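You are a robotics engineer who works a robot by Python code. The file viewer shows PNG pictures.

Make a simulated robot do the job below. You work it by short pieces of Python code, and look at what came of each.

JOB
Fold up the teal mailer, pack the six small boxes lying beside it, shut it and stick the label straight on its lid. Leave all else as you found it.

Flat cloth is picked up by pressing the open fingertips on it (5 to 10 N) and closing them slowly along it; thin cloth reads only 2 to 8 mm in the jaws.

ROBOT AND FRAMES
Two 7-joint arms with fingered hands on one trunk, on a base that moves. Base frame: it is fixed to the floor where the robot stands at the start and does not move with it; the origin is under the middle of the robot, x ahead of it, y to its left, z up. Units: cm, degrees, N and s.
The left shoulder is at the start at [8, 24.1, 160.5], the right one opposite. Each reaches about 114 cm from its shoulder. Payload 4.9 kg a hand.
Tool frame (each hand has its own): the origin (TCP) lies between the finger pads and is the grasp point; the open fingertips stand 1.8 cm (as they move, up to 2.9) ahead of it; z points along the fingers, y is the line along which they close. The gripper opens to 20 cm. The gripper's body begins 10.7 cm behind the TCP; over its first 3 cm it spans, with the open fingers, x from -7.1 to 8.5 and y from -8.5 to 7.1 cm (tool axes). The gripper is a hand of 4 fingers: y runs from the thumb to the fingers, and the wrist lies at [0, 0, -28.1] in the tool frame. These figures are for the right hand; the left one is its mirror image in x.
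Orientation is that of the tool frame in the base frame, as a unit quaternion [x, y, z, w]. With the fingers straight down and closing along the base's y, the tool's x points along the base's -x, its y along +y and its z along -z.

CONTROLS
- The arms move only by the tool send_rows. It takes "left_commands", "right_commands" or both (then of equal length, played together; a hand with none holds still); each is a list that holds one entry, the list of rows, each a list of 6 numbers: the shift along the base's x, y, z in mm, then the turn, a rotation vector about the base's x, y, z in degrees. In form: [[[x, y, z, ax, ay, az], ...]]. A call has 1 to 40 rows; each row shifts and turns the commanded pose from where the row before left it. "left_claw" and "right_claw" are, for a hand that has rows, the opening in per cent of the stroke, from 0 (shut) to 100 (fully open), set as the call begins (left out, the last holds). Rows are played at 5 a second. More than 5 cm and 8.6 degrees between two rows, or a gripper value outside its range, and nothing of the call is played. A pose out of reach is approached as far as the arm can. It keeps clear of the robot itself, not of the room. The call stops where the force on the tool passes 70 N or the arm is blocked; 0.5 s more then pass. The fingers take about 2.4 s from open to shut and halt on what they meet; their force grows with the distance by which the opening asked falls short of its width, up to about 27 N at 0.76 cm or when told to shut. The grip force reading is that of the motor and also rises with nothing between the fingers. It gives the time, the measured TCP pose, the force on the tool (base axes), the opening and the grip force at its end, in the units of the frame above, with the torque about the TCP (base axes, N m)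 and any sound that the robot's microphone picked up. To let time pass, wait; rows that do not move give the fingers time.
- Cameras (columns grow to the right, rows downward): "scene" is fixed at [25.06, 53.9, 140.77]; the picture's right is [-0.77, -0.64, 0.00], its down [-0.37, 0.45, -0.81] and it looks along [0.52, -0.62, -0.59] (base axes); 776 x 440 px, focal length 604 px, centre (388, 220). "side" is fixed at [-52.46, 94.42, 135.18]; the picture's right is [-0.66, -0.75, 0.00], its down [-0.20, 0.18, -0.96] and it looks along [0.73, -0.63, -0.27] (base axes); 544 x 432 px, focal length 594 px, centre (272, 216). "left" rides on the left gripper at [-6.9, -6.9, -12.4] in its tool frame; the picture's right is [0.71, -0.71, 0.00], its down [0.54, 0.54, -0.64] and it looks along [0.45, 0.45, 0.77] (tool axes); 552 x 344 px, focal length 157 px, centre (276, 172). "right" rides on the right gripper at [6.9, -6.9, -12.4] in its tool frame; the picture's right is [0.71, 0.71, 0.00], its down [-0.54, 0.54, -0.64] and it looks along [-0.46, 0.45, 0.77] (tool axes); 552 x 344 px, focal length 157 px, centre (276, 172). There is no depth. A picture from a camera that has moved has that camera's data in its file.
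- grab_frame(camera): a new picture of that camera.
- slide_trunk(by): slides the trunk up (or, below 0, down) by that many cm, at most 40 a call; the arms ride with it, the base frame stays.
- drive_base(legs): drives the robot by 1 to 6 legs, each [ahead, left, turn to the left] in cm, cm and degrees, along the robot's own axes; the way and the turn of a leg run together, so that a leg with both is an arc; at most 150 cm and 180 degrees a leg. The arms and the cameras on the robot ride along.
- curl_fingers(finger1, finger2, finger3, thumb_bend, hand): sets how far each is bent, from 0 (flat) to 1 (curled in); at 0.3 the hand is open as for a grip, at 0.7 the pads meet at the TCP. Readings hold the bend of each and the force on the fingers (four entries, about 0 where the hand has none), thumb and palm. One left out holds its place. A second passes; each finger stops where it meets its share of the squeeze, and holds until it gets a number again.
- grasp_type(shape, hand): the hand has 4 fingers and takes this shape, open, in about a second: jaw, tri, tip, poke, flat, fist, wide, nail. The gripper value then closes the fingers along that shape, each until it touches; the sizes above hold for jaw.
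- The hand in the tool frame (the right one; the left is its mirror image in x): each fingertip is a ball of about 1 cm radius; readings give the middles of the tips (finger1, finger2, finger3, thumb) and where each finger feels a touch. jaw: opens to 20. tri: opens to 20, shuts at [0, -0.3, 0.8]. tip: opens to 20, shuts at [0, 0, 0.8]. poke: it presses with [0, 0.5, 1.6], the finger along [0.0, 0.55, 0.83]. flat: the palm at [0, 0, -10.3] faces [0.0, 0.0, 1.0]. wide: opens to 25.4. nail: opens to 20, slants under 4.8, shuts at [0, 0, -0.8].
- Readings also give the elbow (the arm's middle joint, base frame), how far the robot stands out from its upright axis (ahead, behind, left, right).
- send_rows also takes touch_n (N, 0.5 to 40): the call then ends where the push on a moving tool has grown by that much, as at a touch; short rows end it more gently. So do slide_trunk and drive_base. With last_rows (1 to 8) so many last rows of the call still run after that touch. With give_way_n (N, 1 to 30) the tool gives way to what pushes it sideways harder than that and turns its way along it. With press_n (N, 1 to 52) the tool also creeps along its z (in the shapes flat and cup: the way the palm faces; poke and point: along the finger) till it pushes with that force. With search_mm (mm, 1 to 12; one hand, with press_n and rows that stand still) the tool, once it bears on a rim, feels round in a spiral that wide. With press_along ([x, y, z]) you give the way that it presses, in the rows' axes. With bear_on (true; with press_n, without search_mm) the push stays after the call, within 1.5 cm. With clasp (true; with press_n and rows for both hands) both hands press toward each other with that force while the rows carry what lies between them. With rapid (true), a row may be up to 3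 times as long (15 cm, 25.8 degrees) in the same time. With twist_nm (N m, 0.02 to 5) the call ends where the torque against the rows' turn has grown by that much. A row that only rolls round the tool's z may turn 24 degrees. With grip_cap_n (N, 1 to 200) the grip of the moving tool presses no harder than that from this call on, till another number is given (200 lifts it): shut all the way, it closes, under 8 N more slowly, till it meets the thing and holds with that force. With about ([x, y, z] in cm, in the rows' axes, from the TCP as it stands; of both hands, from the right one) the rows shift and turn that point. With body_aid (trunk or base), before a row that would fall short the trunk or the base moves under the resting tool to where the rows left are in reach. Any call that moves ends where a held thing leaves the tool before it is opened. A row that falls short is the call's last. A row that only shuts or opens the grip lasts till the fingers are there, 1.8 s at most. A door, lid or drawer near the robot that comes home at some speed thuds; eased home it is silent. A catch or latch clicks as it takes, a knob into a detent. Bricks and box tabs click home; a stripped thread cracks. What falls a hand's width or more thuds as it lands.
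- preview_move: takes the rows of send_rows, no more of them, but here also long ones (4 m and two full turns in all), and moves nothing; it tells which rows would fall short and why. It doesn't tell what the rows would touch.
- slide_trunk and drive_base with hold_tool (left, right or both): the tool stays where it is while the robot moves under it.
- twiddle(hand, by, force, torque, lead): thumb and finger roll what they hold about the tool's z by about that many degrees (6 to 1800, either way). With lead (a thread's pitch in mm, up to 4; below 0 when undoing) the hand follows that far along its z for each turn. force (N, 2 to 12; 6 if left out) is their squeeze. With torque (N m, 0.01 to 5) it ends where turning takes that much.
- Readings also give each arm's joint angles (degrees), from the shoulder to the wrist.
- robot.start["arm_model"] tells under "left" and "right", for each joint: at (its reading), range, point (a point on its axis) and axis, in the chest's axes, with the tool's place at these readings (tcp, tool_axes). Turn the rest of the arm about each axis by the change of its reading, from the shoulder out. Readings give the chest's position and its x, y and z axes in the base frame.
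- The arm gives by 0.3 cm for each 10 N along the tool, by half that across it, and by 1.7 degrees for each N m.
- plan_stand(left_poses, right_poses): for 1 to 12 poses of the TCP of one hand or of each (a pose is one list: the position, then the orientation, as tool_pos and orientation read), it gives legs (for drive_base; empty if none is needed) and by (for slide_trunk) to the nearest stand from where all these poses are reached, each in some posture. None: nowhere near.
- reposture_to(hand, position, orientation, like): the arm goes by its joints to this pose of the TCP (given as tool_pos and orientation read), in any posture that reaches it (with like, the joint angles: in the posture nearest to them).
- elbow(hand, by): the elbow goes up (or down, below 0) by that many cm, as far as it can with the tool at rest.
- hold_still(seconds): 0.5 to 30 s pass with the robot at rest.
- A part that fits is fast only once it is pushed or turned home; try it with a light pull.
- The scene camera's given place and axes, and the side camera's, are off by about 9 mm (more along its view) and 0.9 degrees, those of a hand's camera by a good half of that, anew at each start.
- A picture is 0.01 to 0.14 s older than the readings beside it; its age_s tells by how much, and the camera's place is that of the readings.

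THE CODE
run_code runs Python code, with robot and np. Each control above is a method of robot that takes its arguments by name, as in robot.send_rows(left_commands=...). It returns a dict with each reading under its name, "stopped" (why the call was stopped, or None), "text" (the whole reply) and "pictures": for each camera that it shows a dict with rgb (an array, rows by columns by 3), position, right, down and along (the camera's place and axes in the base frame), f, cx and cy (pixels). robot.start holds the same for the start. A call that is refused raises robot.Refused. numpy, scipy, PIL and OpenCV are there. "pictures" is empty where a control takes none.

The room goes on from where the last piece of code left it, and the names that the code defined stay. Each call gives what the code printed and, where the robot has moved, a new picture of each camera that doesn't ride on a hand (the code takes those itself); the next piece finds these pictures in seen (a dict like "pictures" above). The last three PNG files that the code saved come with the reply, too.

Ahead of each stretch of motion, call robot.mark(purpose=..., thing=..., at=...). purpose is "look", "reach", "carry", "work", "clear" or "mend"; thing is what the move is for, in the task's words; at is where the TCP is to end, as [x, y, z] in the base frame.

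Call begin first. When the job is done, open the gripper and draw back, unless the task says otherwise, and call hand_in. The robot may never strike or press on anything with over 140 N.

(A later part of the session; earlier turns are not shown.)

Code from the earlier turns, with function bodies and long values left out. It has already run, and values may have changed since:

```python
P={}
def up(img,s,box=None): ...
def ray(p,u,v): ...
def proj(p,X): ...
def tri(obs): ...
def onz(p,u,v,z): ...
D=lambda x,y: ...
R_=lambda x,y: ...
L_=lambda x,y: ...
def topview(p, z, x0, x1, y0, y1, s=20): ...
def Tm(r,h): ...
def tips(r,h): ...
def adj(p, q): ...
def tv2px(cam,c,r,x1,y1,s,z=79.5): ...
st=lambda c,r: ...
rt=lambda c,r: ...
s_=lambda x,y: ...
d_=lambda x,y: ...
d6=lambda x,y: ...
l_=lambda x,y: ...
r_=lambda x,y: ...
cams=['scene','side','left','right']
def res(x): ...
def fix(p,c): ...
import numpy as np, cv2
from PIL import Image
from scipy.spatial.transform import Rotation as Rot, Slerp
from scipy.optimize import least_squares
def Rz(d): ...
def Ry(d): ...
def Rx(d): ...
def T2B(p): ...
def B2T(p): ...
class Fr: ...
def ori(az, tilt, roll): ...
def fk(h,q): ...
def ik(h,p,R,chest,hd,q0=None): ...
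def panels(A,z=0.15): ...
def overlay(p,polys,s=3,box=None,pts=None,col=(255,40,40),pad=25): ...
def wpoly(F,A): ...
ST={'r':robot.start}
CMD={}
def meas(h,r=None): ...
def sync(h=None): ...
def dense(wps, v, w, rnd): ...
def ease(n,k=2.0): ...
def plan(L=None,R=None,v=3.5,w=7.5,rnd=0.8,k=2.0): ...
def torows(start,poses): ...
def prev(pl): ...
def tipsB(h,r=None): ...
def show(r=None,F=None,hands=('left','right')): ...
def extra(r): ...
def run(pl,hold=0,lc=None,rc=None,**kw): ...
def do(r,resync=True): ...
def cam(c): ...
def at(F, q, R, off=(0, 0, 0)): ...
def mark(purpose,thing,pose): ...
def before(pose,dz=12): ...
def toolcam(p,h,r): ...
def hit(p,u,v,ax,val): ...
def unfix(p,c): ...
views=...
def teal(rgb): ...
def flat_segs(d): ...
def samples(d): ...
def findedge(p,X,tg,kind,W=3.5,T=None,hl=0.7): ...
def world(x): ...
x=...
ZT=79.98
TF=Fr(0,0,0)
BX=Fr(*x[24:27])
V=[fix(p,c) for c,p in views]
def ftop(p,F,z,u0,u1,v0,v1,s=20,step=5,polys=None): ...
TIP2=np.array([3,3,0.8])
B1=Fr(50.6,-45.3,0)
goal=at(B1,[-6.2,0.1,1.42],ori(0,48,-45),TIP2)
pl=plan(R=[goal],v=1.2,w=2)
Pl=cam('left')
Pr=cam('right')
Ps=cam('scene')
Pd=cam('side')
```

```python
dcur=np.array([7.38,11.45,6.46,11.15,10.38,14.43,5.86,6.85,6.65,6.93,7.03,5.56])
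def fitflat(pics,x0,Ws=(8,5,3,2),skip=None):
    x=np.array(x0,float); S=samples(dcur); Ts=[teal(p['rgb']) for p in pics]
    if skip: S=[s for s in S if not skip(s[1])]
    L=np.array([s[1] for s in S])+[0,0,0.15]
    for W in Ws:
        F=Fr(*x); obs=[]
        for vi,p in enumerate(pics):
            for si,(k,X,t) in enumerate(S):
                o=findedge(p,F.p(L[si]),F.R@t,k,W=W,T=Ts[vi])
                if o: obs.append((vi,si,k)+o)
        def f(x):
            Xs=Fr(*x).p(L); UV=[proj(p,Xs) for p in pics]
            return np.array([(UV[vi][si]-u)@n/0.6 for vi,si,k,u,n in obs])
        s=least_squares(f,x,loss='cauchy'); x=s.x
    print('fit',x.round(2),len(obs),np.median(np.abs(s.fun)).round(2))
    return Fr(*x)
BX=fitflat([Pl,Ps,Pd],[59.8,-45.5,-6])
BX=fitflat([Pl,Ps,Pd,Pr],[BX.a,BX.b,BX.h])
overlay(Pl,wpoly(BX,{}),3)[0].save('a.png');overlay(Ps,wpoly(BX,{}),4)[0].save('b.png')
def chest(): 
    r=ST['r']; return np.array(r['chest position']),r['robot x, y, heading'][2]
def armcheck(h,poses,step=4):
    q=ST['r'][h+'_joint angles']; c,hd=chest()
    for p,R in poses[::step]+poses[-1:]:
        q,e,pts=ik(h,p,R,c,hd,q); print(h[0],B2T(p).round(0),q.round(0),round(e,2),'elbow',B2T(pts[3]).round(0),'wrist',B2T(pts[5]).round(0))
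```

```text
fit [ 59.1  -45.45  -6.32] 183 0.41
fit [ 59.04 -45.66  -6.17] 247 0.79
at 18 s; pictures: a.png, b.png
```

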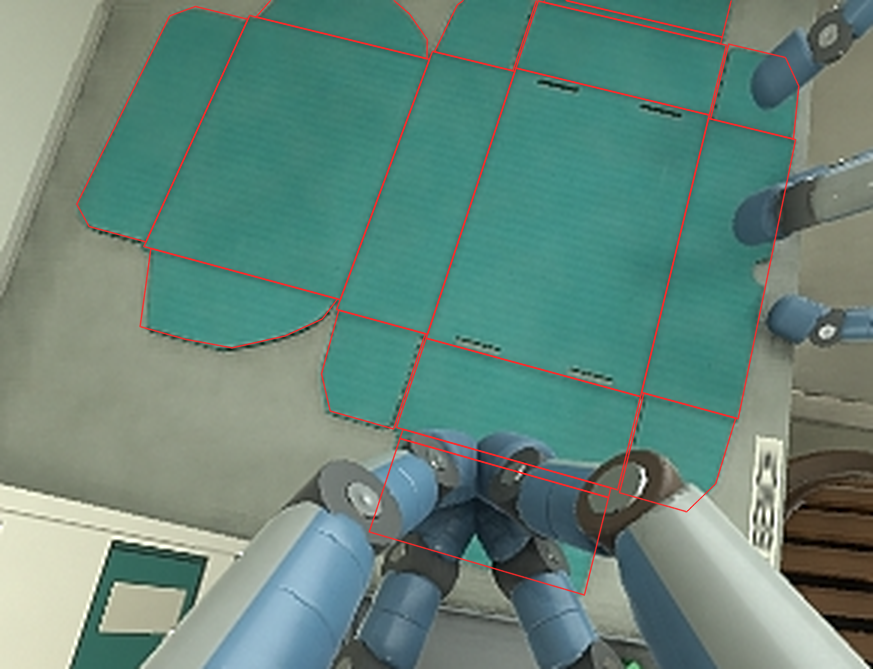

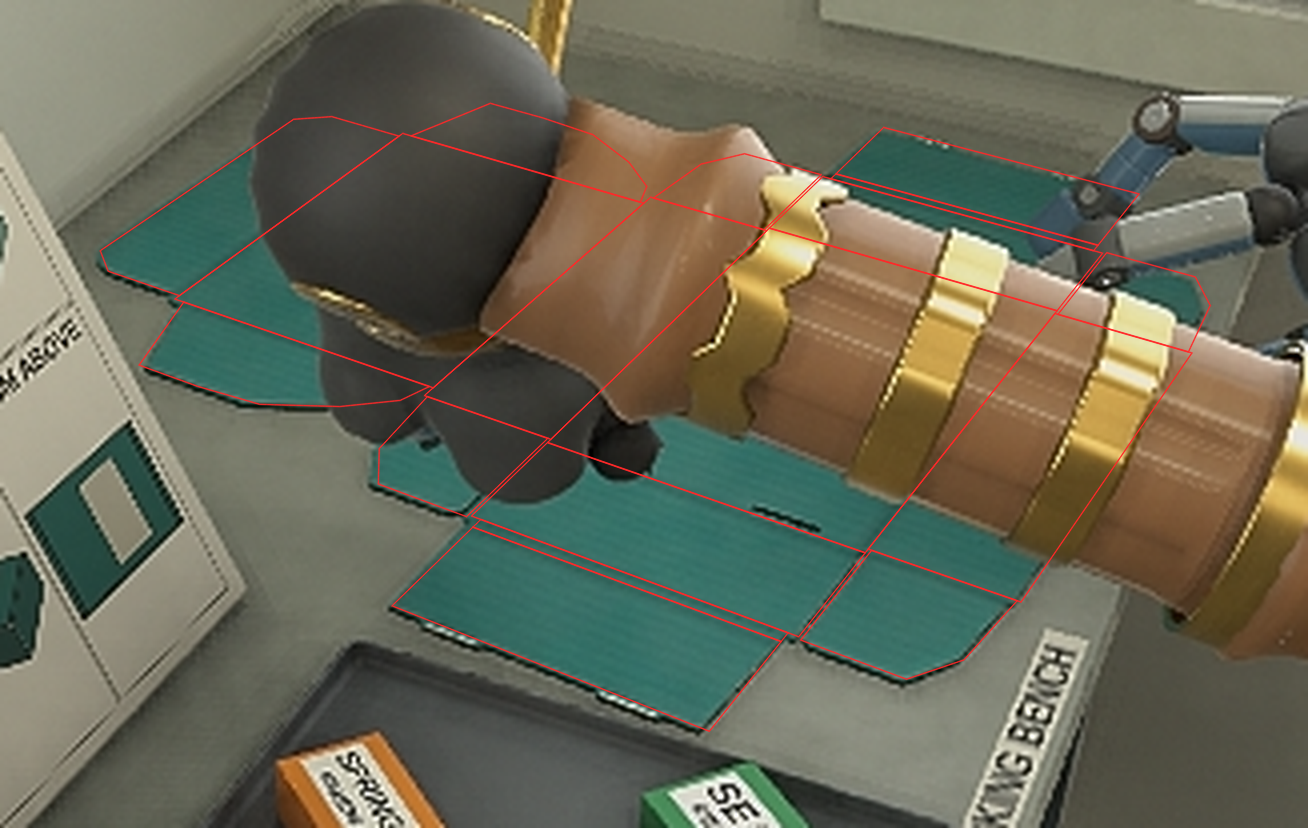

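```python
BX=Fr(59.07,-45.5,-6.25)
TC=np.array([0,0,0.8])
goal=at(BX,[1.5,0,1.2],ori(0,0,-45),TC)
mark('mend','teal mailer',goal)
p0,R0=CMD['right']
pl=plan(R=[(p0+[0,0,3.5],R0),at(BX,[-3,0,7],ori(0,22,-45),TC),at(BX,[1.5,0,2.4],ori(0,0,-45),TC)],v=2.5,w=6)
armcheck('right',pl['right'])
r=run(pl,rc=100); show(F=BX,hands=['right'])
r=run(plan(R=[at(BX,[1.5,0,0.6],ori(0,0,-45),TC)],v=0.2,k=0),touch_n=3); show(F=BX,hands=['right'])
print(BX.inv(tipsB('right')).round(2))
```

```text
r [ 47. -45.   6.] [ -12.  -26.   -2.  119.  -14.  -46. -116.] 0.0 elbow [-14. -55.  27.] wrist [ 26. -45.  25.]
r [ 52. -45.   8.] [ -11.  -12.   -1.  118.   -8.  -73. -120.] 0.0 elbow [ -4. -53.  24.] wrist [ 36. -44.  31.]
r [ 58. -45.   6.] [  -9.    8.    1.   98.   -3.  -95. -122.] 0.0 elbow [ 12. -50.  25.] wrist [ 52. -45.  33.]
r [ 61. -46.   3.] [  -7.   19.    2.   81.   -1. -100. -123.] 0.0 elbow [ 19. -50.  28.] wrist [ 61. -46.  31.]
  >> ["right joints allow a turn about the tool's z of: [340.0, -50.0]"]
t 20.7 stopped None | chest [-0.23, -28.47, 148.78] []
  right tcp [1.52 0.07 2.72] err [ 0.02  0.07 -0.48] 0.4 F [ 0.3  0.2 -0.5] M [0.   0.03 0.03] w 19.87 ff [0.1, 0.0, 0.0, 0.0, 0.0, 0.0]
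     tips [[-6.3, -7.7, 2.0], [-6.3, 7.8, 2.0], [9.3, 7.9, 1.8], [9.2, -7.7, 1.9]] q [-6, 18, 1, 82, 0, -100, -123] elbowT [ 19. -50.  27.]
  >> ['right_touch: [-, -, [-11.0, 0.01, 1.65], -]', "right joints allow a turn about the tool's z of: [340.0, -50.0]", "stopped in row 6 (right hand): the force on the tool changed by as much as was asked; the commanded pose now lies on the row's line, as far along as the tool got"]
t 22.5 stopped stopped in row 6 (right hand): the force on the tool changed by as much as was asked; the commanded pose now lies on the row's line, as far along as the tool got | chest [-0.25, -28.48, 148.78] [('right_touch', [None, None, [-11.0, 0.01, 1.65], None])]
  right tcp [1.63 0.04 2.15] err [0. 0. 0.] 0.0 F [-0.4  0.3  0.5] M [ 0.04 -0.02  0.02] w 19.93 ff [0.2, 0.1, 0.4, 0.0, 0.4, 0.0]
     tips [[-6.2, -7.7, 1.4], [-6.2, 7.8, 1.4], [9.5, 7.8, 1.3], [9.4, -7.7, 1.3]] q [-6, 18, 1, 81, 0, -100, -123] elbowT [ 19. -50.  28.]
[[-6.19 -7.7   1.35]
 [-6.16  7.8   1.37]
 [ 9.46  7.82  1.31]
 [ 9.37 -7.75  1.32]]
at 22 s; pictures: scene, side
```

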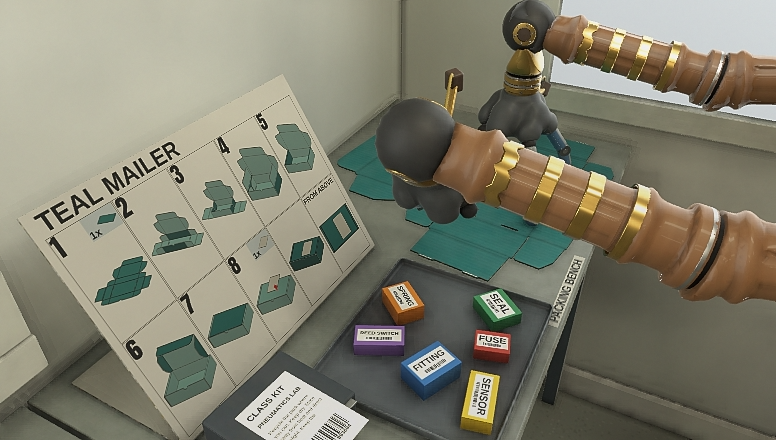

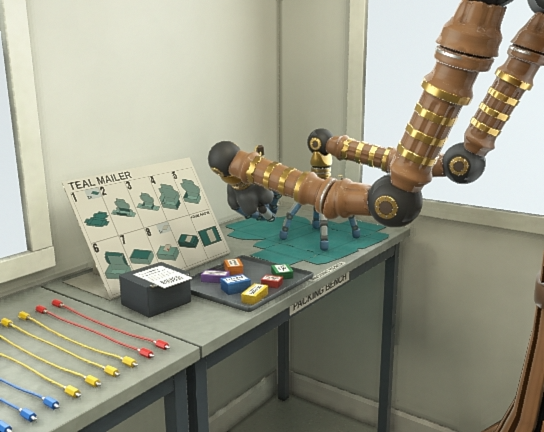

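```python
loc=BX.inv(CMD['right'][0]); Rloc=BX.R.T@CMD['right'][1]
B1=Fr(51.0,-45.3,0)
goal=at(B1,loc,Rloc)
mark('work','teal mailer',goal)
pl=plan(R=[goal],v=1.0,w=2)
pl['right']=[CMD['right']]*4+pl['right']
r=run(pl,press_n=8,press_along=[0,0,-1]); show(F=B1,hands=['right'])
Pl=cam('left');Pr=cam('right');Ps=cam('scene');Pd=cam('side')
overlay(Pl,wpoly(B1,{}),3)[0].save('a.png')
BX=fitflat([Pl,Ps,Pd],[51,-45.3,0])
```

```text
>> ['right_touch: [[11.23, -0.03, 1.64], -, [-11.08, 0.0, 1.59], [0.0, -11.02, 1.65]]', "right joints allow a turn about the tool's z of: [300.0, -40.0]"]
t 25.8 stopped None | chest [-0.45, -28.47, 148.65] [('right_touch', [[11.23, -0.03, 1.64], None, [-11.08, 0.0, 1.59], [0.0, -11.02, 1.65]])]
  right tcp [ 1.81 -0.03  1.93] err [ 0.18 -0.07 -0.22] 0.6 F [ 2.4 -0.9  6.6] M [-0.12 -0.12 -0.03] w 19.92 ff [2.9, 0.1, 2.8, 0.0, 1.5, 0.1]
     tips [[-6.0, -7.7, 1.2], [-6.0, 7.8, 1.0], [9.7, 7.7, 1.1], [9.5, -7.8, 1.2]] q [-6, 8, -1, 95, 0, -102, -127] elbowT [ 12. -51.  25.]
fit [ 52.4  -44.93  -5.92] 66 0.64
at 26 s; pictures: scene, side, a.png
```

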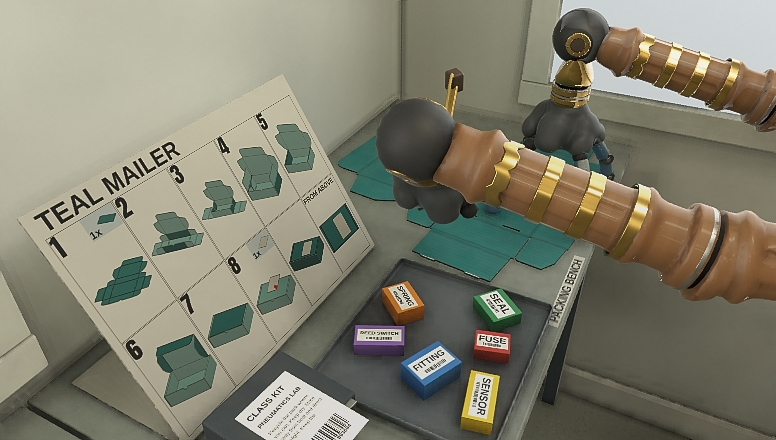

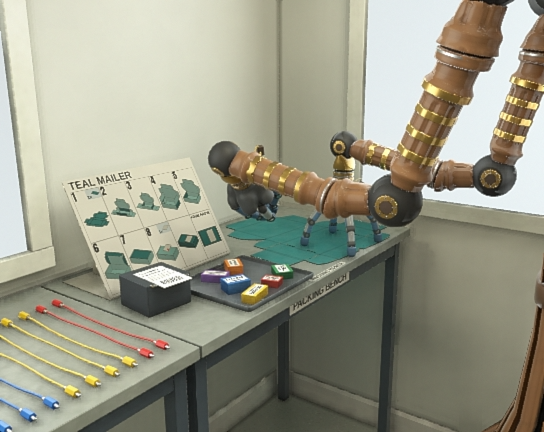

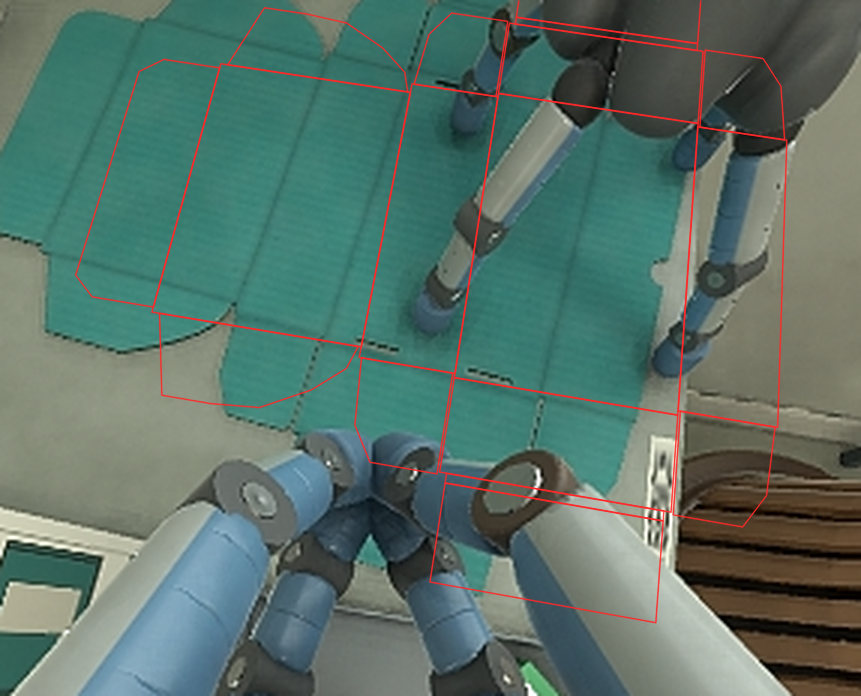

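```python
BX=fitflat([Pl,Ps,Pd],[58.3,-45.5,-6.2])
lib4='''
def fchain(r):
    xs=[1,2.2,6,11]
    return np.array([[5.8,-11.3],[np.interp(r,xs,[5.5,6.2,8.6,9.2]),np.interp(r,xs,[-4.7,-4.7,-5.1,-5.7])],[np.interp(r,xs,[3.0,4.0,7.3,10.5]),np.interp(r,xs,[-1.0,-1.2,-1.4,-1.9])],[r,0.8]])
def handmodel(h,rs):
    rs=np.broadcast_to(rs,4); m=1 if h=='right' else -1
    S=[];N=[]
    for e,r,nm in zip([(m,0),(0,1),(-m,0),(0,-1)],rs,['f1','f2','f3','th']):
        c=fchain(r)
        for i,(rad,n,ln) in enumerate([(1.25,6,'prox'),(1.15,5,'mid'),(1.05,4,'dist')]):
            for t in np.linspace(0,1,n,endpoint=False):
                q=c[i]+(c[i+1]-c[i])*t; S.append([q[0]*e[0],q[0]*e[1],q[1],rad]); N.append(nm+ln)
        S.append([r*e[0],r*e[1],0.8,1.0]); N.append(nm+'tip')
    for z,rr in ((-12,5.6),(-14.8,5.6),(-12,2.5),(-17,2.5)):
        for a in np.arange(0,360,22.5 if rr>3 else 60): S.append([rr*np.cos(np.radians(a)),rr*np.sin(np.radians(a)),z,1.6]); N.append('body')
    for z in (-18,-20,-22,-24): S.append([0,0,z,3.6]); N.append('neck')
    S.append([0,0,-28.1,5.0]); N.append('wrist')
    S.append([7.3*m,-7.3,-13.2,2.0]); N.append('cam'); S.append([5*m,-5,-17,1.5]); N.append('cam')
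    return np.array(S),N
def dpoly(X,Pg):
    n=np.cross(Pg[1]-Pg[0],Pg[2]-Pg[1]); n/=np.linalg.norm(n)
    ins=np.ones(len(X),bool); dm=np.full(len(X),1e9)
    for i in range(len(Pg)):
        a,b=Pg[i],Pg[(i+1)%len(Pg)]; e=b-a
        ins&=(np.cross(e,X-a)@n)>=0
        t=np.clip((X-a)@e/(e@e),0,1); dm=np.minimum(dm,np.linalg.norm(X-a-t[:,None]*e,axis=1))
    return np.where(ins,np.abs((X-Pg[0])@n),dm)
def boxd(X,lo,hi): 
    d=np.maximum(np.array(lo)-X,X-np.array(hi)); return np.linalg.norm(np.maximum(d,0),axis=1)+np.minimum(d.max(1),0)
ENV={'table':([43.2,-72.7,-3],[97,200,0.08]),'tray':([45,-17.7,0],[68.5,8.5,1.4]),'items':([46,-15.5,0],[67,6.5,3.6]),'disp':([53,9,0],[69,26,7.5]),'wallR':([-200,-100,-80],[200,-73.3,200]),'frame':([-50,-100,5],[75,-71.3,100]),'wallB':([97,-100,-80],[150,200,200])}
CARD=np.array([[74.3,-19.9,0],[89,-19.8,26.3],[90,24,26.3],[75.5,24,0]])
def spheres(h,pose,rs):
    S,N=handmodel(h,rs); return S[:,:3]@pose[1].T+pose[0],S[:,3],N
def clear(h,pose,rs,F=None,A=None,other=None,lim=1.5,skip=()):
    X,rad,N=spheres(h,pose,rs); XT=B2T(X); out={}
    def add(k,d):
        i=np.argmin(d)
        if d[i]<lim and k not in skip: out[k]=(round(float(d[i]),1),N[i])
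    for k,(lo,hi) in ENV.items(): add(k,boxd(XT,lo,hi)-rad)
    add('card',dpoly(XT,CARD)-rad)
    if F is not None:
        XF=F.inv(X)
        for k,Pg in panels(A,0.18).items(): add(k,dpoly(XF,Pg)-rad-0.1)
    if other is not None:
        Y,r2,_=spheres('left' if h=='right' else 'right',*other)
        d=(np.linalg.norm(X[:,None]-Y[None],axis=2)-r2[None]).min(1)-rad
        i=np.argmin(d)
        if d[i]<lim+2: out['otherhand']=(round(float(d[i]),1),N[i])
    return out
'''
exec(lib4)
LF3=np.array([6,0,0.8]); RTH=np.array([0,-11,0.8])
for az,tilt in [(-75,45),(-60,40),(-50,40),(-50,30)]:
    pose=at(BX,[15,15.2,1.3],ori(az,tilt,-45),LF3)
    print(az,tilt,clear('left',pose,6,BX,{},lim=4,skip=['table'])); armcheck('left',[pose])
RR=Rot.from_rotvec(np.radians(3)*np.array([0.707,0.707,0])).as_matrix()@ori(0,0,-45)
pose=at(BX,[15,-15.2,1.1],RR,RTH); print(clear('right',pose,11,BX,{},lim=3)); armcheck('right',[pose])
print(BX.inv(np.array([[11,0,.8],[0,11,.8],[-11,0,.8],[0,-11,.8]])@pose[1].T+pose[0]).round(2))
```

```text
fit [ 58.86 -45.42  -6.15] 160 0.4
-75 45 {'card': (-1.1, 'body'), 'back': (3.3, 'f3tip'), 'earbL': (0.7, 'f3dist'), 'lid': (3.8, 'f3tip'), 'wingL': (0.6, 'f2tip')}
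l [ 80. -34.   5.] [-10.  55.  12.  11.  39. -60.  38.] 1.51 elbow [40. -9. 46.] wrist [ 75. -14.  25.]
l [ 80. -34.   5.] [-10.  55.  12.  11.  39. -60.  38.] 1.51 elbow [40. -9. 46.] wrist [ 75. -14.  25.]
-60 40 {'card': (0.0, 'body'), 'back': (3.3, 'f3tip'), 'earbL': (0.7, 'f3dist'), 'lid': (3.8, 'f3tip'), 'wingL': (1.1, 'f3tip')}
l [ 80. -33.   5.] [-11.  43.   3.  34.  36. -60.  63.] 0.01 elbow [ 34. -10.  39.] wrist [ 73. -16.  26.]
l [ 80. -33.   5.] [-11.  43.   1.  34.  38. -59.  64.] 0.0 elbow [34. -9. 39.] wrist [ 73. -16.  26.]
-50 40 {'card': (0.1, 'f2prox'), 'back': (3.3, 'f3tip'), 'earbL': (0.6, 'f3dist'), 'lid': (3.8, 'f3tip'), 'wingL': (1.1, 'f3tip')}
l [ 80. -32.   5.] [-13.  37.   4.  46.  31. -58.  77.] 0.0 elbow [ 31. -10.  35.] wrist [ 70. -17.  26.]
l [ 80. -32.   5.] [-12.  37.   1.  46.  32. -57.  77.] 0.0 elbow [31. -9. 35.] wrist [ 70. -17.  26.]
-50 30 {'card': (1.2, 'f2prox'), 'back': (3.3, 'f3tip'), 'earbL': (0.8, 'f3dist'), 'lid': (3.8, 'f3tip'), 'wingL': (1.1, 'f3tip')}
l [ 81. -32.   4.] [-14.  43.   2.  37.  22. -60.  84.] 0.0 elbow [ 34. -12.  39.] wrist [ 73. -21.  28.]
l [ 81. -32.   4.] [-14.  43.   1.  37.  23. -60.  84.] 0.0 elbow [ 34. -11.  39.] wrist [ 73. -21.  28.]
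{'table': (0.0, 'thtip'), 'base': (1.0, 'f2tip'), 'back': (0.8, 'f3tip'), 'earbR': (0.8, 'thtip'), 'lid': (0.4, 'f3tip'), 'wingR': (1.1, 'thtip'), 'sideR': (0.4, 'f1tip'), 'spR': (2.1, 'f1tip'), 'inR': (2.7, 'f1tip')}
r [ 65. -54.   2.] [   2.   26.    1.   70.    2.  -98. -132.] 0.0 elbow [ 25. -52.  30.] wrist [ 66. -55.  31.]
r [ 65. -54.   2.] [   3.   26.    1.   70.    2.  -98. -132.] 0.0 elbow [ 25. -53.  30.] wrist [ 66. -55.  31.]
[[ -0.55 -15.21   1.68]
 [ -0.54   0.34   2.25]
 [ 15.01   0.35   1.68]
 [ 15.   -15.2    1.1 ]]
at 26 s; pictures: none, as the robot has not moved
```

```python
LF2=np.array([0,6,0.8])
def pathclear(pl,rs,F=None,A=None,lim=1.0,step=1,skip=()):
    n=len(next(iter(pl.values())))
    for i in list(range(0,n-1,step))+[n-1]:
        poses={h:(pl[h][i] if h in pl else CMD[h]) for h in ('left','right')}
        for h in pl:
            o='left' if h=='right' else 'right'
            c=clear(h,poses[h],rs[h],F(i) if callable(F) else F,A(i) if callable(A) else A,other=(poses[o],rs[o]),lim=lim,skip=skip)
            if c: print(i,h[0],c)
RL=Rz(-68)@Rx(7)@ori(0,40,-45)
gL=at(BX,[15,15.2,1.3],RL,LF2)
print(clear('left',gL,6,BX,{},lim=4)); armcheck('left',[gL])
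print(BX.inv(np.array([[-6,0,.8],[0,6,.8],[6,0,.8],[0,-6,.8]])@gL[1].T+gL[0]).round(2))
gR=at(BX,[15,-15.2,1.1],RR,RTH)
upz=lambda pose,d:(pose[0]+[0,0,d],pose[1])
p0,R0=CMD['right']
pl=plan(L=[upz(gL,5),upz(gL,1.3)],R=[(p0+[0,0,2.5],R0),upz(gR,3),upz(gR,1.3)],v=2.5,w=5)
pathclear(pl,{'left':6,'right':11},BX,{},lim=1.2); prev(pl)
```

```text
{'table': (-0.8, 'f3tip'), 'base': (-0.5, 'f3tip'), 'back': (-0.2, 'f3tip'), 'earbL': (-0.8, 'f3tip'), 'lid': (3.8, 'f2tip'), 'wingL': (1.1, 'f2tip'), 'sideL': (-1.0, 'f3tip'), 'spL': (2.4, 'f3mid'), 'inL': (2.9, 'f3mid')}
l [ 72. -36.   4.] [-17.  27.   4.  61.  33. -66.  63.] 0.0 elbow [ 24. -10.  31.] wrist [ 64. -19.  25.]
l [ 72. -36.   4.] [-15.  27.   2.  61.  34. -65.  64.] 0.0 elbow [ 24. -10.  31.] wrist [ 64. -19.  25.]
[[16.82  8.92  6.71]
 [15.   15.2   1.3 ]
 [ 7.19 12.05  0.27]
 [ 9.01  5.77  5.68]]
0 r {'table': (1.1, 'thtip'), 'base': (0.9, 'thtip'), 'front': (0.9, 'f1tip')}
9 l {'sideL': (1.2, 'f3tip')}
10 l {'table': (0.5, 'f3tip'), 'base': (0.4, 'f3tip'), 'back': (0.6, 'f3tip'), 'earbL': (0.3, 'f3tip'), 'sideL': (0.3, 'f3tip')}
preview 11 rows: every row is in reach
left fingertips at the last pose, as now bent (base frame): [[78.7, -20.7, 85.2], [78.4, -19.8, 84.2], [77.2, -20.4, 84.2], [77.6, -21.4, 85.0]]
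right fingertips at the last pose, as now bent (base frame): [[67.9, -47.4, 82.5], [66.3, -31.9, 82.9], [81.8, -30.3, 82.3], [83.3, -45.8, 81.8]]
at 26 s; pictures: scene, side
```

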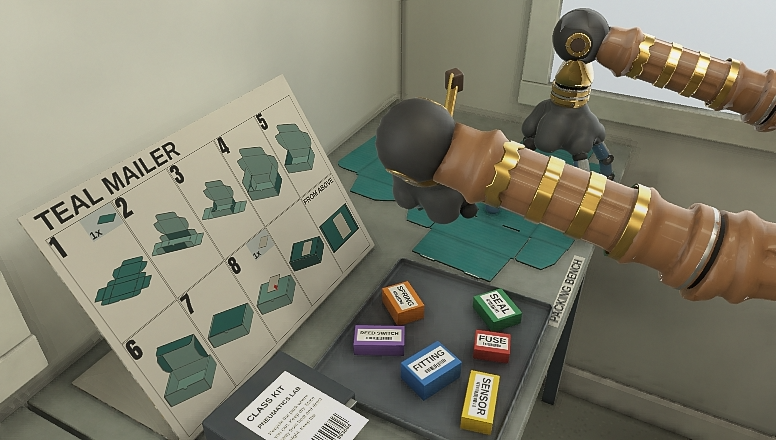

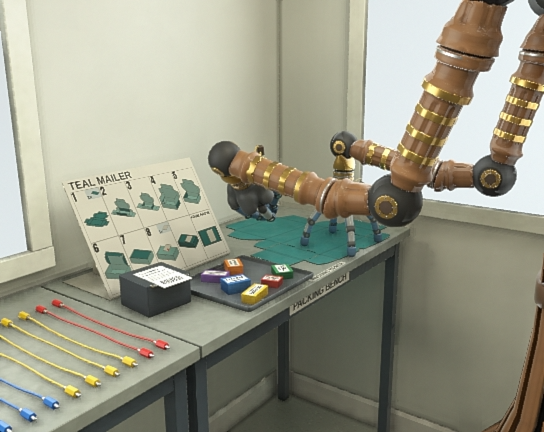

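```python
RL=Rz(-68)@Rx(-7)@ori(0,40,-45)
gL=at(BX,[15,15.2,1.3],RL,LF2)
print(clear('left',gL,6,BX,{},lim=3))
sync(); p0,R0=CMD['right']
pl=plan(L=[upz(gL,5),upz(gL,1.3)],R=[(p0+[0,0,2.5],R0),upz(gR,3),upz(gR,1.3)],v=2.2,w=5)
pathclear(pl,{'left':6,'right':11},BX,{},lim=1.0)
mark('reach','teal mailer',gR)
r=run(pl,lc=50,hold=1); show(F=BX)
Pl=cam('left');Pr=cam('right')
overlay(Pl,wpoly(BX,{}),3,box=(0,0,552,344),pts=[BX.p([15,15.2,0.1])])[0].save('a.png')
overlay(Pr,wpoly(BX,{}),3,box=(0,0,552,344),pts=[BX.p([15,-15.2,0.1])])[0].save('b.png')
```

```text
{'table': (0.2, 'f2tip'), 'base': (1.1, 'f3tip'), 'back': (1.2, 'f3tip'), 'earbL': (0.9, 'f2tip'), 'wingL': (1.1, 'f2tip'), 'sideL': (1.1, 'f3tip')}
0 r {'table': (0.7, 'f2tip'), 'base': (0.6, 'f3tip'), 'front': (0.6, 'f1tip')}
  >> ["left joints allow a turn about the tool's z of: [250.0, -110.0]", "right joints allow a turn about the tool's z of: [340.0, -40.0]"]
t 29.3 stopped None | chest [-0.1, -28.59, 148.78] []
  left tcp [12.43 11.13  6.6 ] err [-0.07 -0.11  0.17] 0.4 F [ 0.7  0.6 -0.2] M [ 0.01  0.02 -0.01] w 9.99 ff [0.0, 0.1, 0.1, 0.1, 0.0, 0.1]
     tips [[17.8, 9.3, 8.2], [15.0, 15.1, 2.8], [7.1, 12.0, 3.7], [10.2, 6.2, 9.2]] q [-16, 34, 9, 53, 35, -77, 66] elbowT [ 29. -11.  34.]
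  right tcp [ 6.91 -7.46  3.33] err [-0.36 -0.   -0.44] 0.6 F [0.5 0.1 1.1] M [ 0.01 -0.    0.01] w 20.0 ff [0.0, 0.0, 0.0, 0.0, 0.1, 0.0]
     tips [[-0.9, -15.2, 2.7], [-1.0, 0.3, 3.2], [14.6, 0.3, 2.4], [14.6, -15.2, 1.7]] q [1, 26, 3, 72, 1, -100, -132] elbowT [ 24. -52.  30.]
at 29 s; pictures: scene, side, a.png, b.png
```

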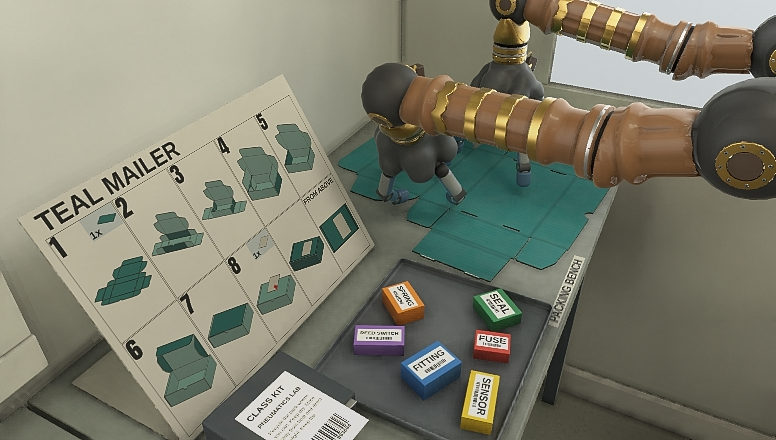

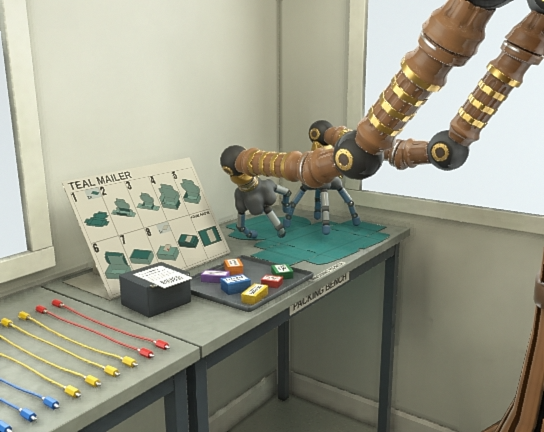

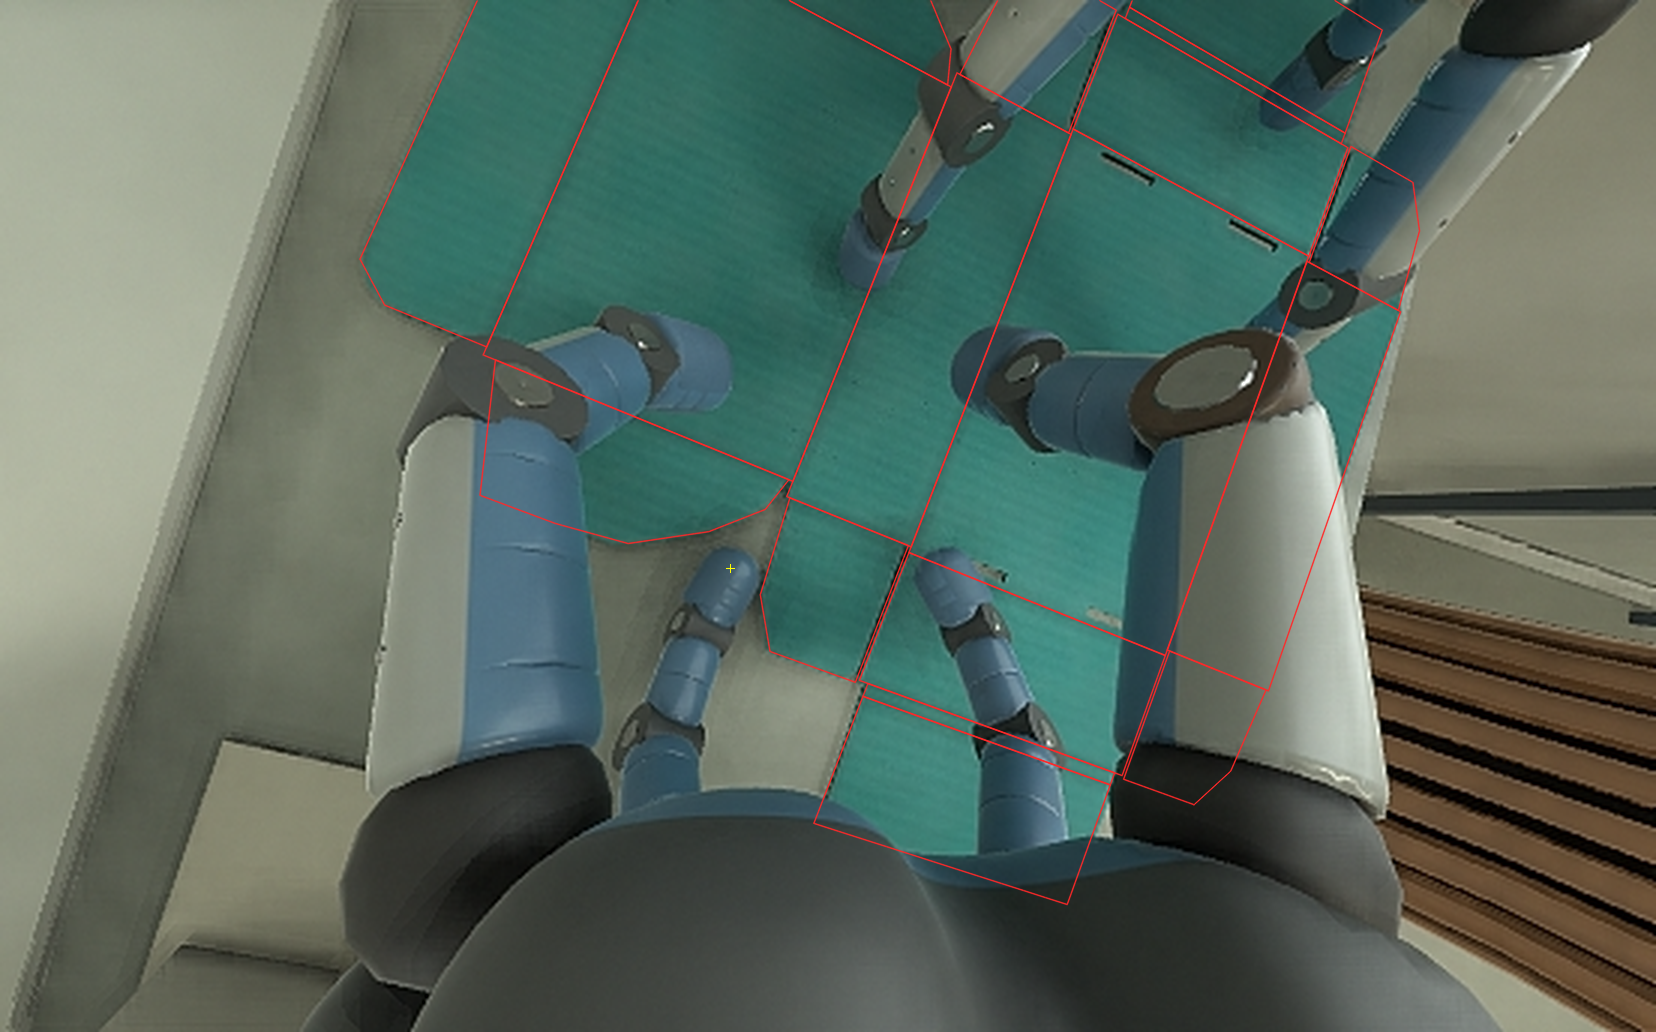

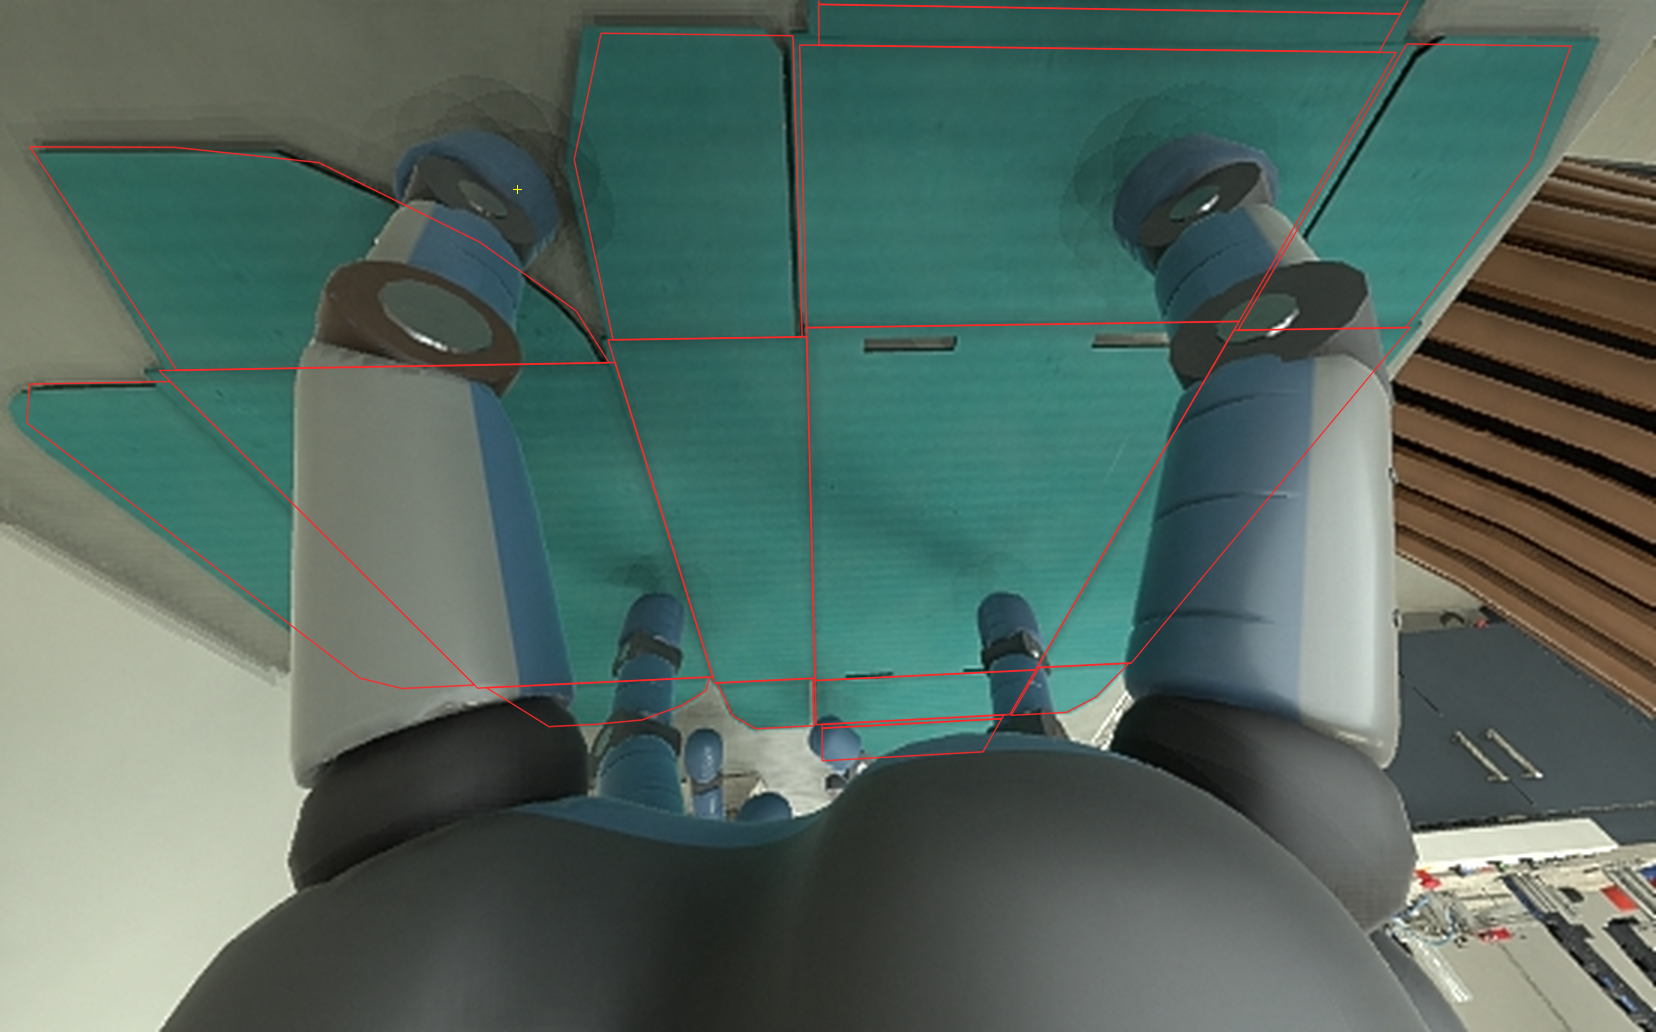

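```python
views2=[('left',unfix(Pl,'left')),('right',unfix(Pr,'right'))]; BXv2=BX
sync()
B2=Fr(47.1,-45.3,0)
# keep the commanded height; press_n takes the tips down
zl=BX.inv(tipsB('left'))[1,2]; zr=BX.inv(tipsB('right'))[3,2]
a1=at(BX,[15,15.2,1.7],RL,LF2); b1=at(BX,[14.9,-15.2,1.3],RR,RTH)
r=run(plan(L=[a1],R=[b1],v=0.5,k=0))
a2=at(BX,[14.1,15.2,1.7],RL,LF2); b2=at(BX,[14.1,-15.2,1.3],RR,RTH)
B1=Fr(53,-45.35,-2)
a3=at(B1,[14.0,15.2,1.7],RL,LF2); b3=at(B1,[14.0,-15.2,1.3],RR,RTH)
mark('work','teal mailer',b3)
pl=plan(L=[a2,a3],R=[b2,b3],v=0.7,w=2)
for h in pl: pl[h]=[CMD[h]]*4+pl[h]
r=run(pl,press_n=4,press_along=[0,0,-1]); show(F=B1)
Pl=cam('left');Pr=cam('right');Ps=cam('scene');Pd=cam('side')
overlay(Pl,wpoly(B1,{}),3,box=(0,0,552,344))[0].save('a.png')
```

```text
>> ["left joints allow a turn about the tool's z of: [240.0, -110.0]", "right joints allow a turn about the tool's z of: [340.0, -40.0]"]
  >> ['left_touch: [-, [0.6, 6.01, 1.9], -, -]', 'right_touch: [[11.03, 0.07, 1.65], -, -, [0.08, -11.22, 1.56]]', "left joints allow a turn about the tool's z of: [250.0, -100.0]", "right joints allow a turn about the tool's z of: [350.0, -40.0]"]
t 34.3 stopped None | chest [-0.37, -28.53, 148.67] [('left_touch', [None, [0.6, 6.01, 1.9], None, None]), ('right_touch', [[11.03, 0.07, 1.65], None, None, [0.08, -11.22, 1.56]])]
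  left tcp [11.57 11.36  4.96] err [ 0.07  0.13 -0.57] 0.8 F [ 0.8 -0.6  5.7] M [ 0.17 -0.16 -0.06] w 9.99 ff [0.0, 5.4, 0.0, 0.0, 0.0, 0.1]
     tips [[16.9, 9.5, 6.5], [14.1, 15.4, 1.2], [6.2, 12.3, 2.1], [9.3, 6.4, 7.4]] q [-19, 21, 10, 72, 34, -79, 74] elbowT [20. -9. 28.]
  right tcp [ 6.35 -7.37  2.18] err [ 0.08  0.09 -0.49] 1.1 F [ 1.5 -1.7  4.3] M [-0.32 -0.29  0.09] w 19.99 ff [0.3, 0.1, 0.2, 0.0, 4.0, 0.0]
     tips [[-1.5, -15.1, 1.4], [-1.5, 0.4, 1.7], [14.1, 0.4, 1.4], [14.1, -15.1, 1.0]] q [1, 17, 1, 84, 1, -101, -135] elbowT [ 18. -52.  27.]
at 34 s; pictures: scene, side, a.png
```

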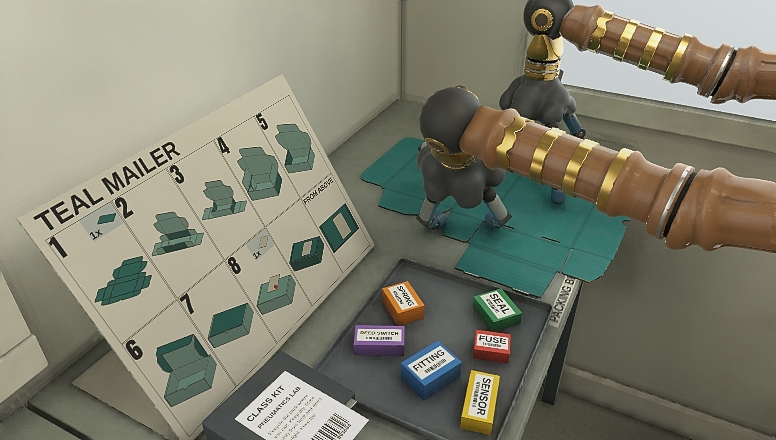

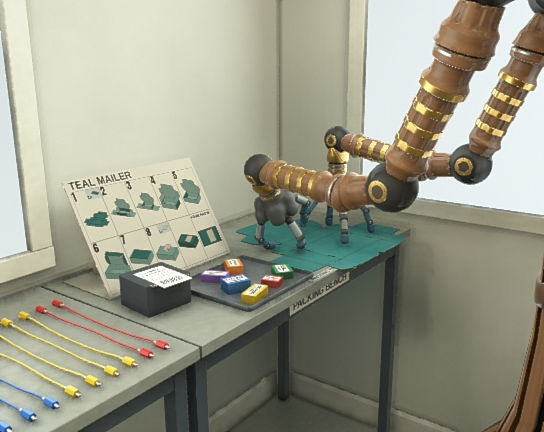

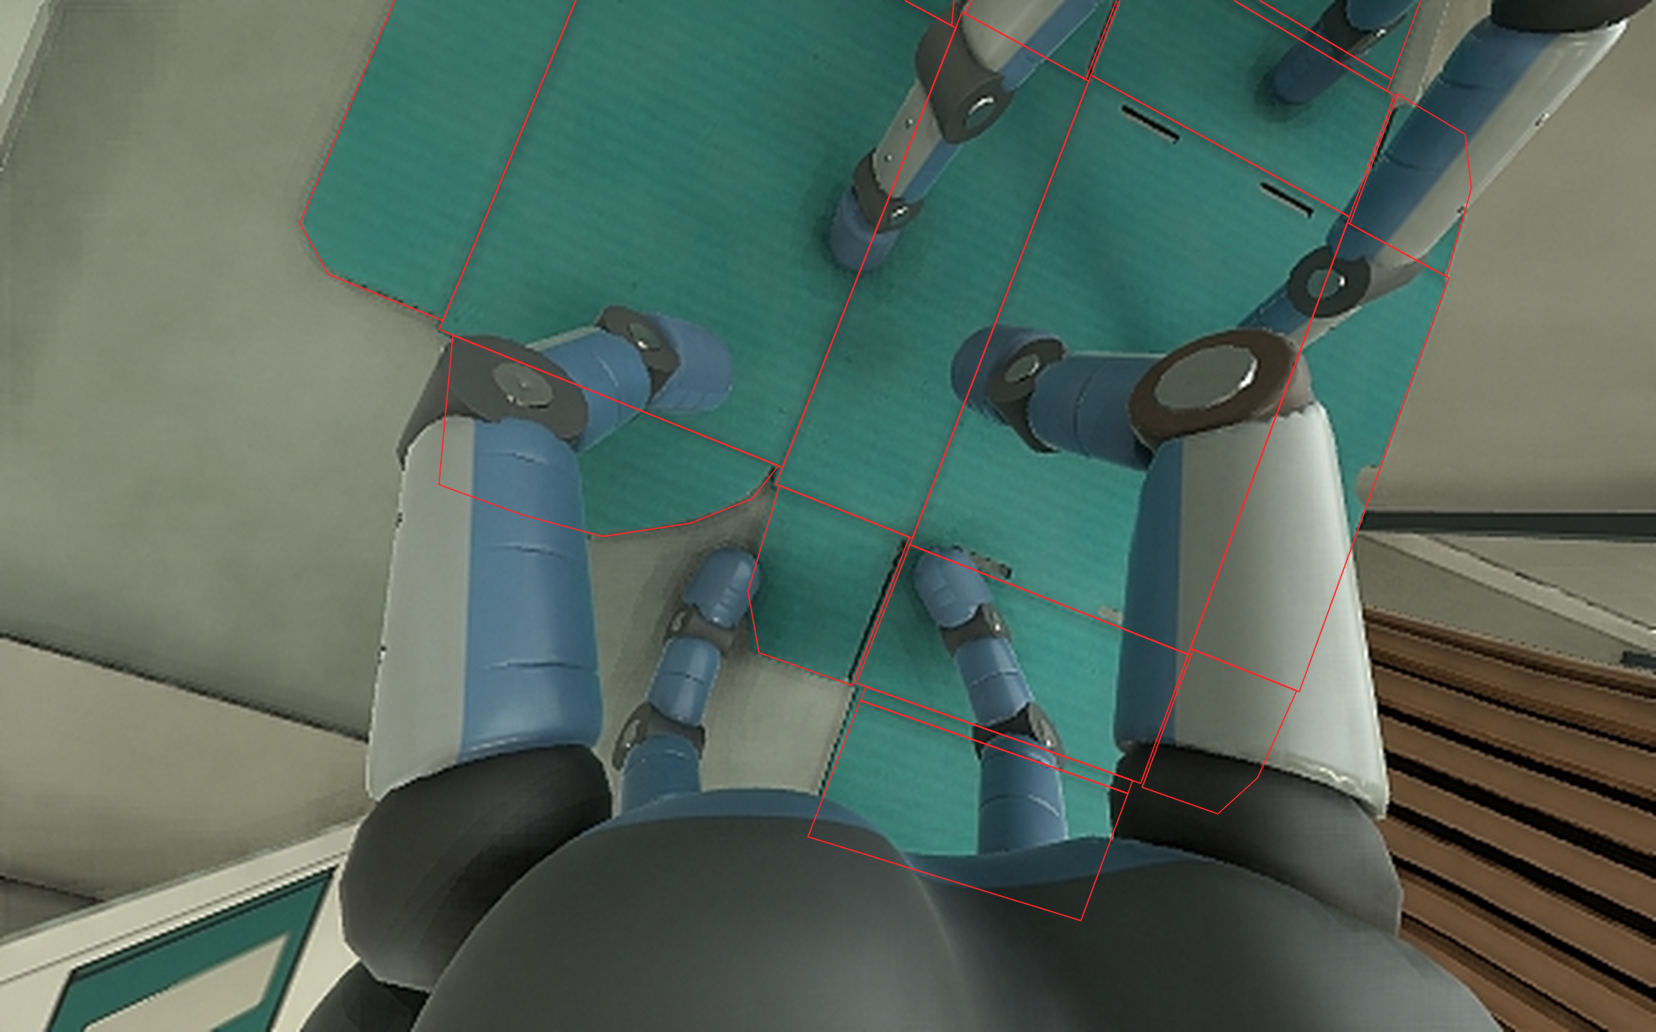

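```python
views2+=[('left',unfix(Pl,'left')),('right',unfix(Pr,'right')),('scene',unfix(Ps,'scene')),('side',unfix(Pd,'side'))]
RR2=Rot.from_rotvec(np.radians(4.5)*np.array([0.707,0.707,0])).as_matrix()@ori(0,0,-45)
a4=at(B2,[14.0,15.2,1.7],RL,LF2); b4=at(B2,[14.0,-15.2,1.3],RR2,RTH)
mark('work','teal mailer',b4)
r=run(plan(L=[a4],R=[b4],v=0.7,w=2),press_n=4,press_along=[0,0,-1]); show(F=B2)
Pl=cam('left');Pr=cam('right');Ps=cam('scene');Pd=cam('side')
views3=[('left',unfix(Pl,'left')),('right',unfix(Pr,'right')),('scene',unfix(Ps,'scene')),('side',unfix(Pd,'side'))]
BX=fitflat([Pl,Ps,Pd],[47.1,-45.3,0])
overlay(Pl,wpoly(BX,{}),3,box=(0,0,552,344))[0].save('a.png')
overlay(Pd,wpoly(BX,{}),7)[0].save('b.png')
```

```text
>> ['left_touch: [-, [0.68, 6.01, 1.73], -, -]', 'right_touch: [-, -, -, [-0.1, -11.68, 1.61]]', "left joints allow a turn about the tool's z of: [250.0, -90.0]", "right joints allow a turn about the tool's z of: [320.0, -40.0]"]
t 37.0 stopped None | chest [-0.41, -28.68, 148.8] [('left_touch', [None, [0.68, 6.01, 1.73], None, None]), ('right_touch', [None, None, None, [-0.1, -11.68, 1.61]])]
  left tcp [11.6  11.37  4.9 ] err [ 0.1   0.14 -0.63] 0.5 F [ 1.7 -0.4  3.5] M [ 0.15 -0.16 -0.05] w 10.0 ff [0.0, 3.6, 0.0, 0.0, 0.1, 0.0]
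     tips [[17.0, 9.5, 6.5], [14.1, 15.2, 1.1], [6.3, 12.3, 2.1], [9.4, 6.4, 7.4]] q [-21, 12, 9, 85, 34, -79, 80] elbowT [13. -8. 26.]
  right tcp [ 6.41 -7.44  2.29] err [ 0.12  0.05 -0.67] 1.1 F [2.5 0.2 5.6] M [-0.45 -0.5   0.11] w 19.94 ff [0.1, 0.1, 0.0, 0.0, 5.8, 0.0]
     tips [[-1.4, -15.2, 1.6], [-1.4, 0.3, 2.1], [14.1, 0.3, 1.5], [14.2, -15.2, 0.8]] q [2, 10, 1, 92, 2, -105, -137] elbowT [ 13. -52.  25.]
fit [ 47.   -45.09  -0.59] 125 0.47
at 37 s; pictures: scene, side, a.png, b.png
```

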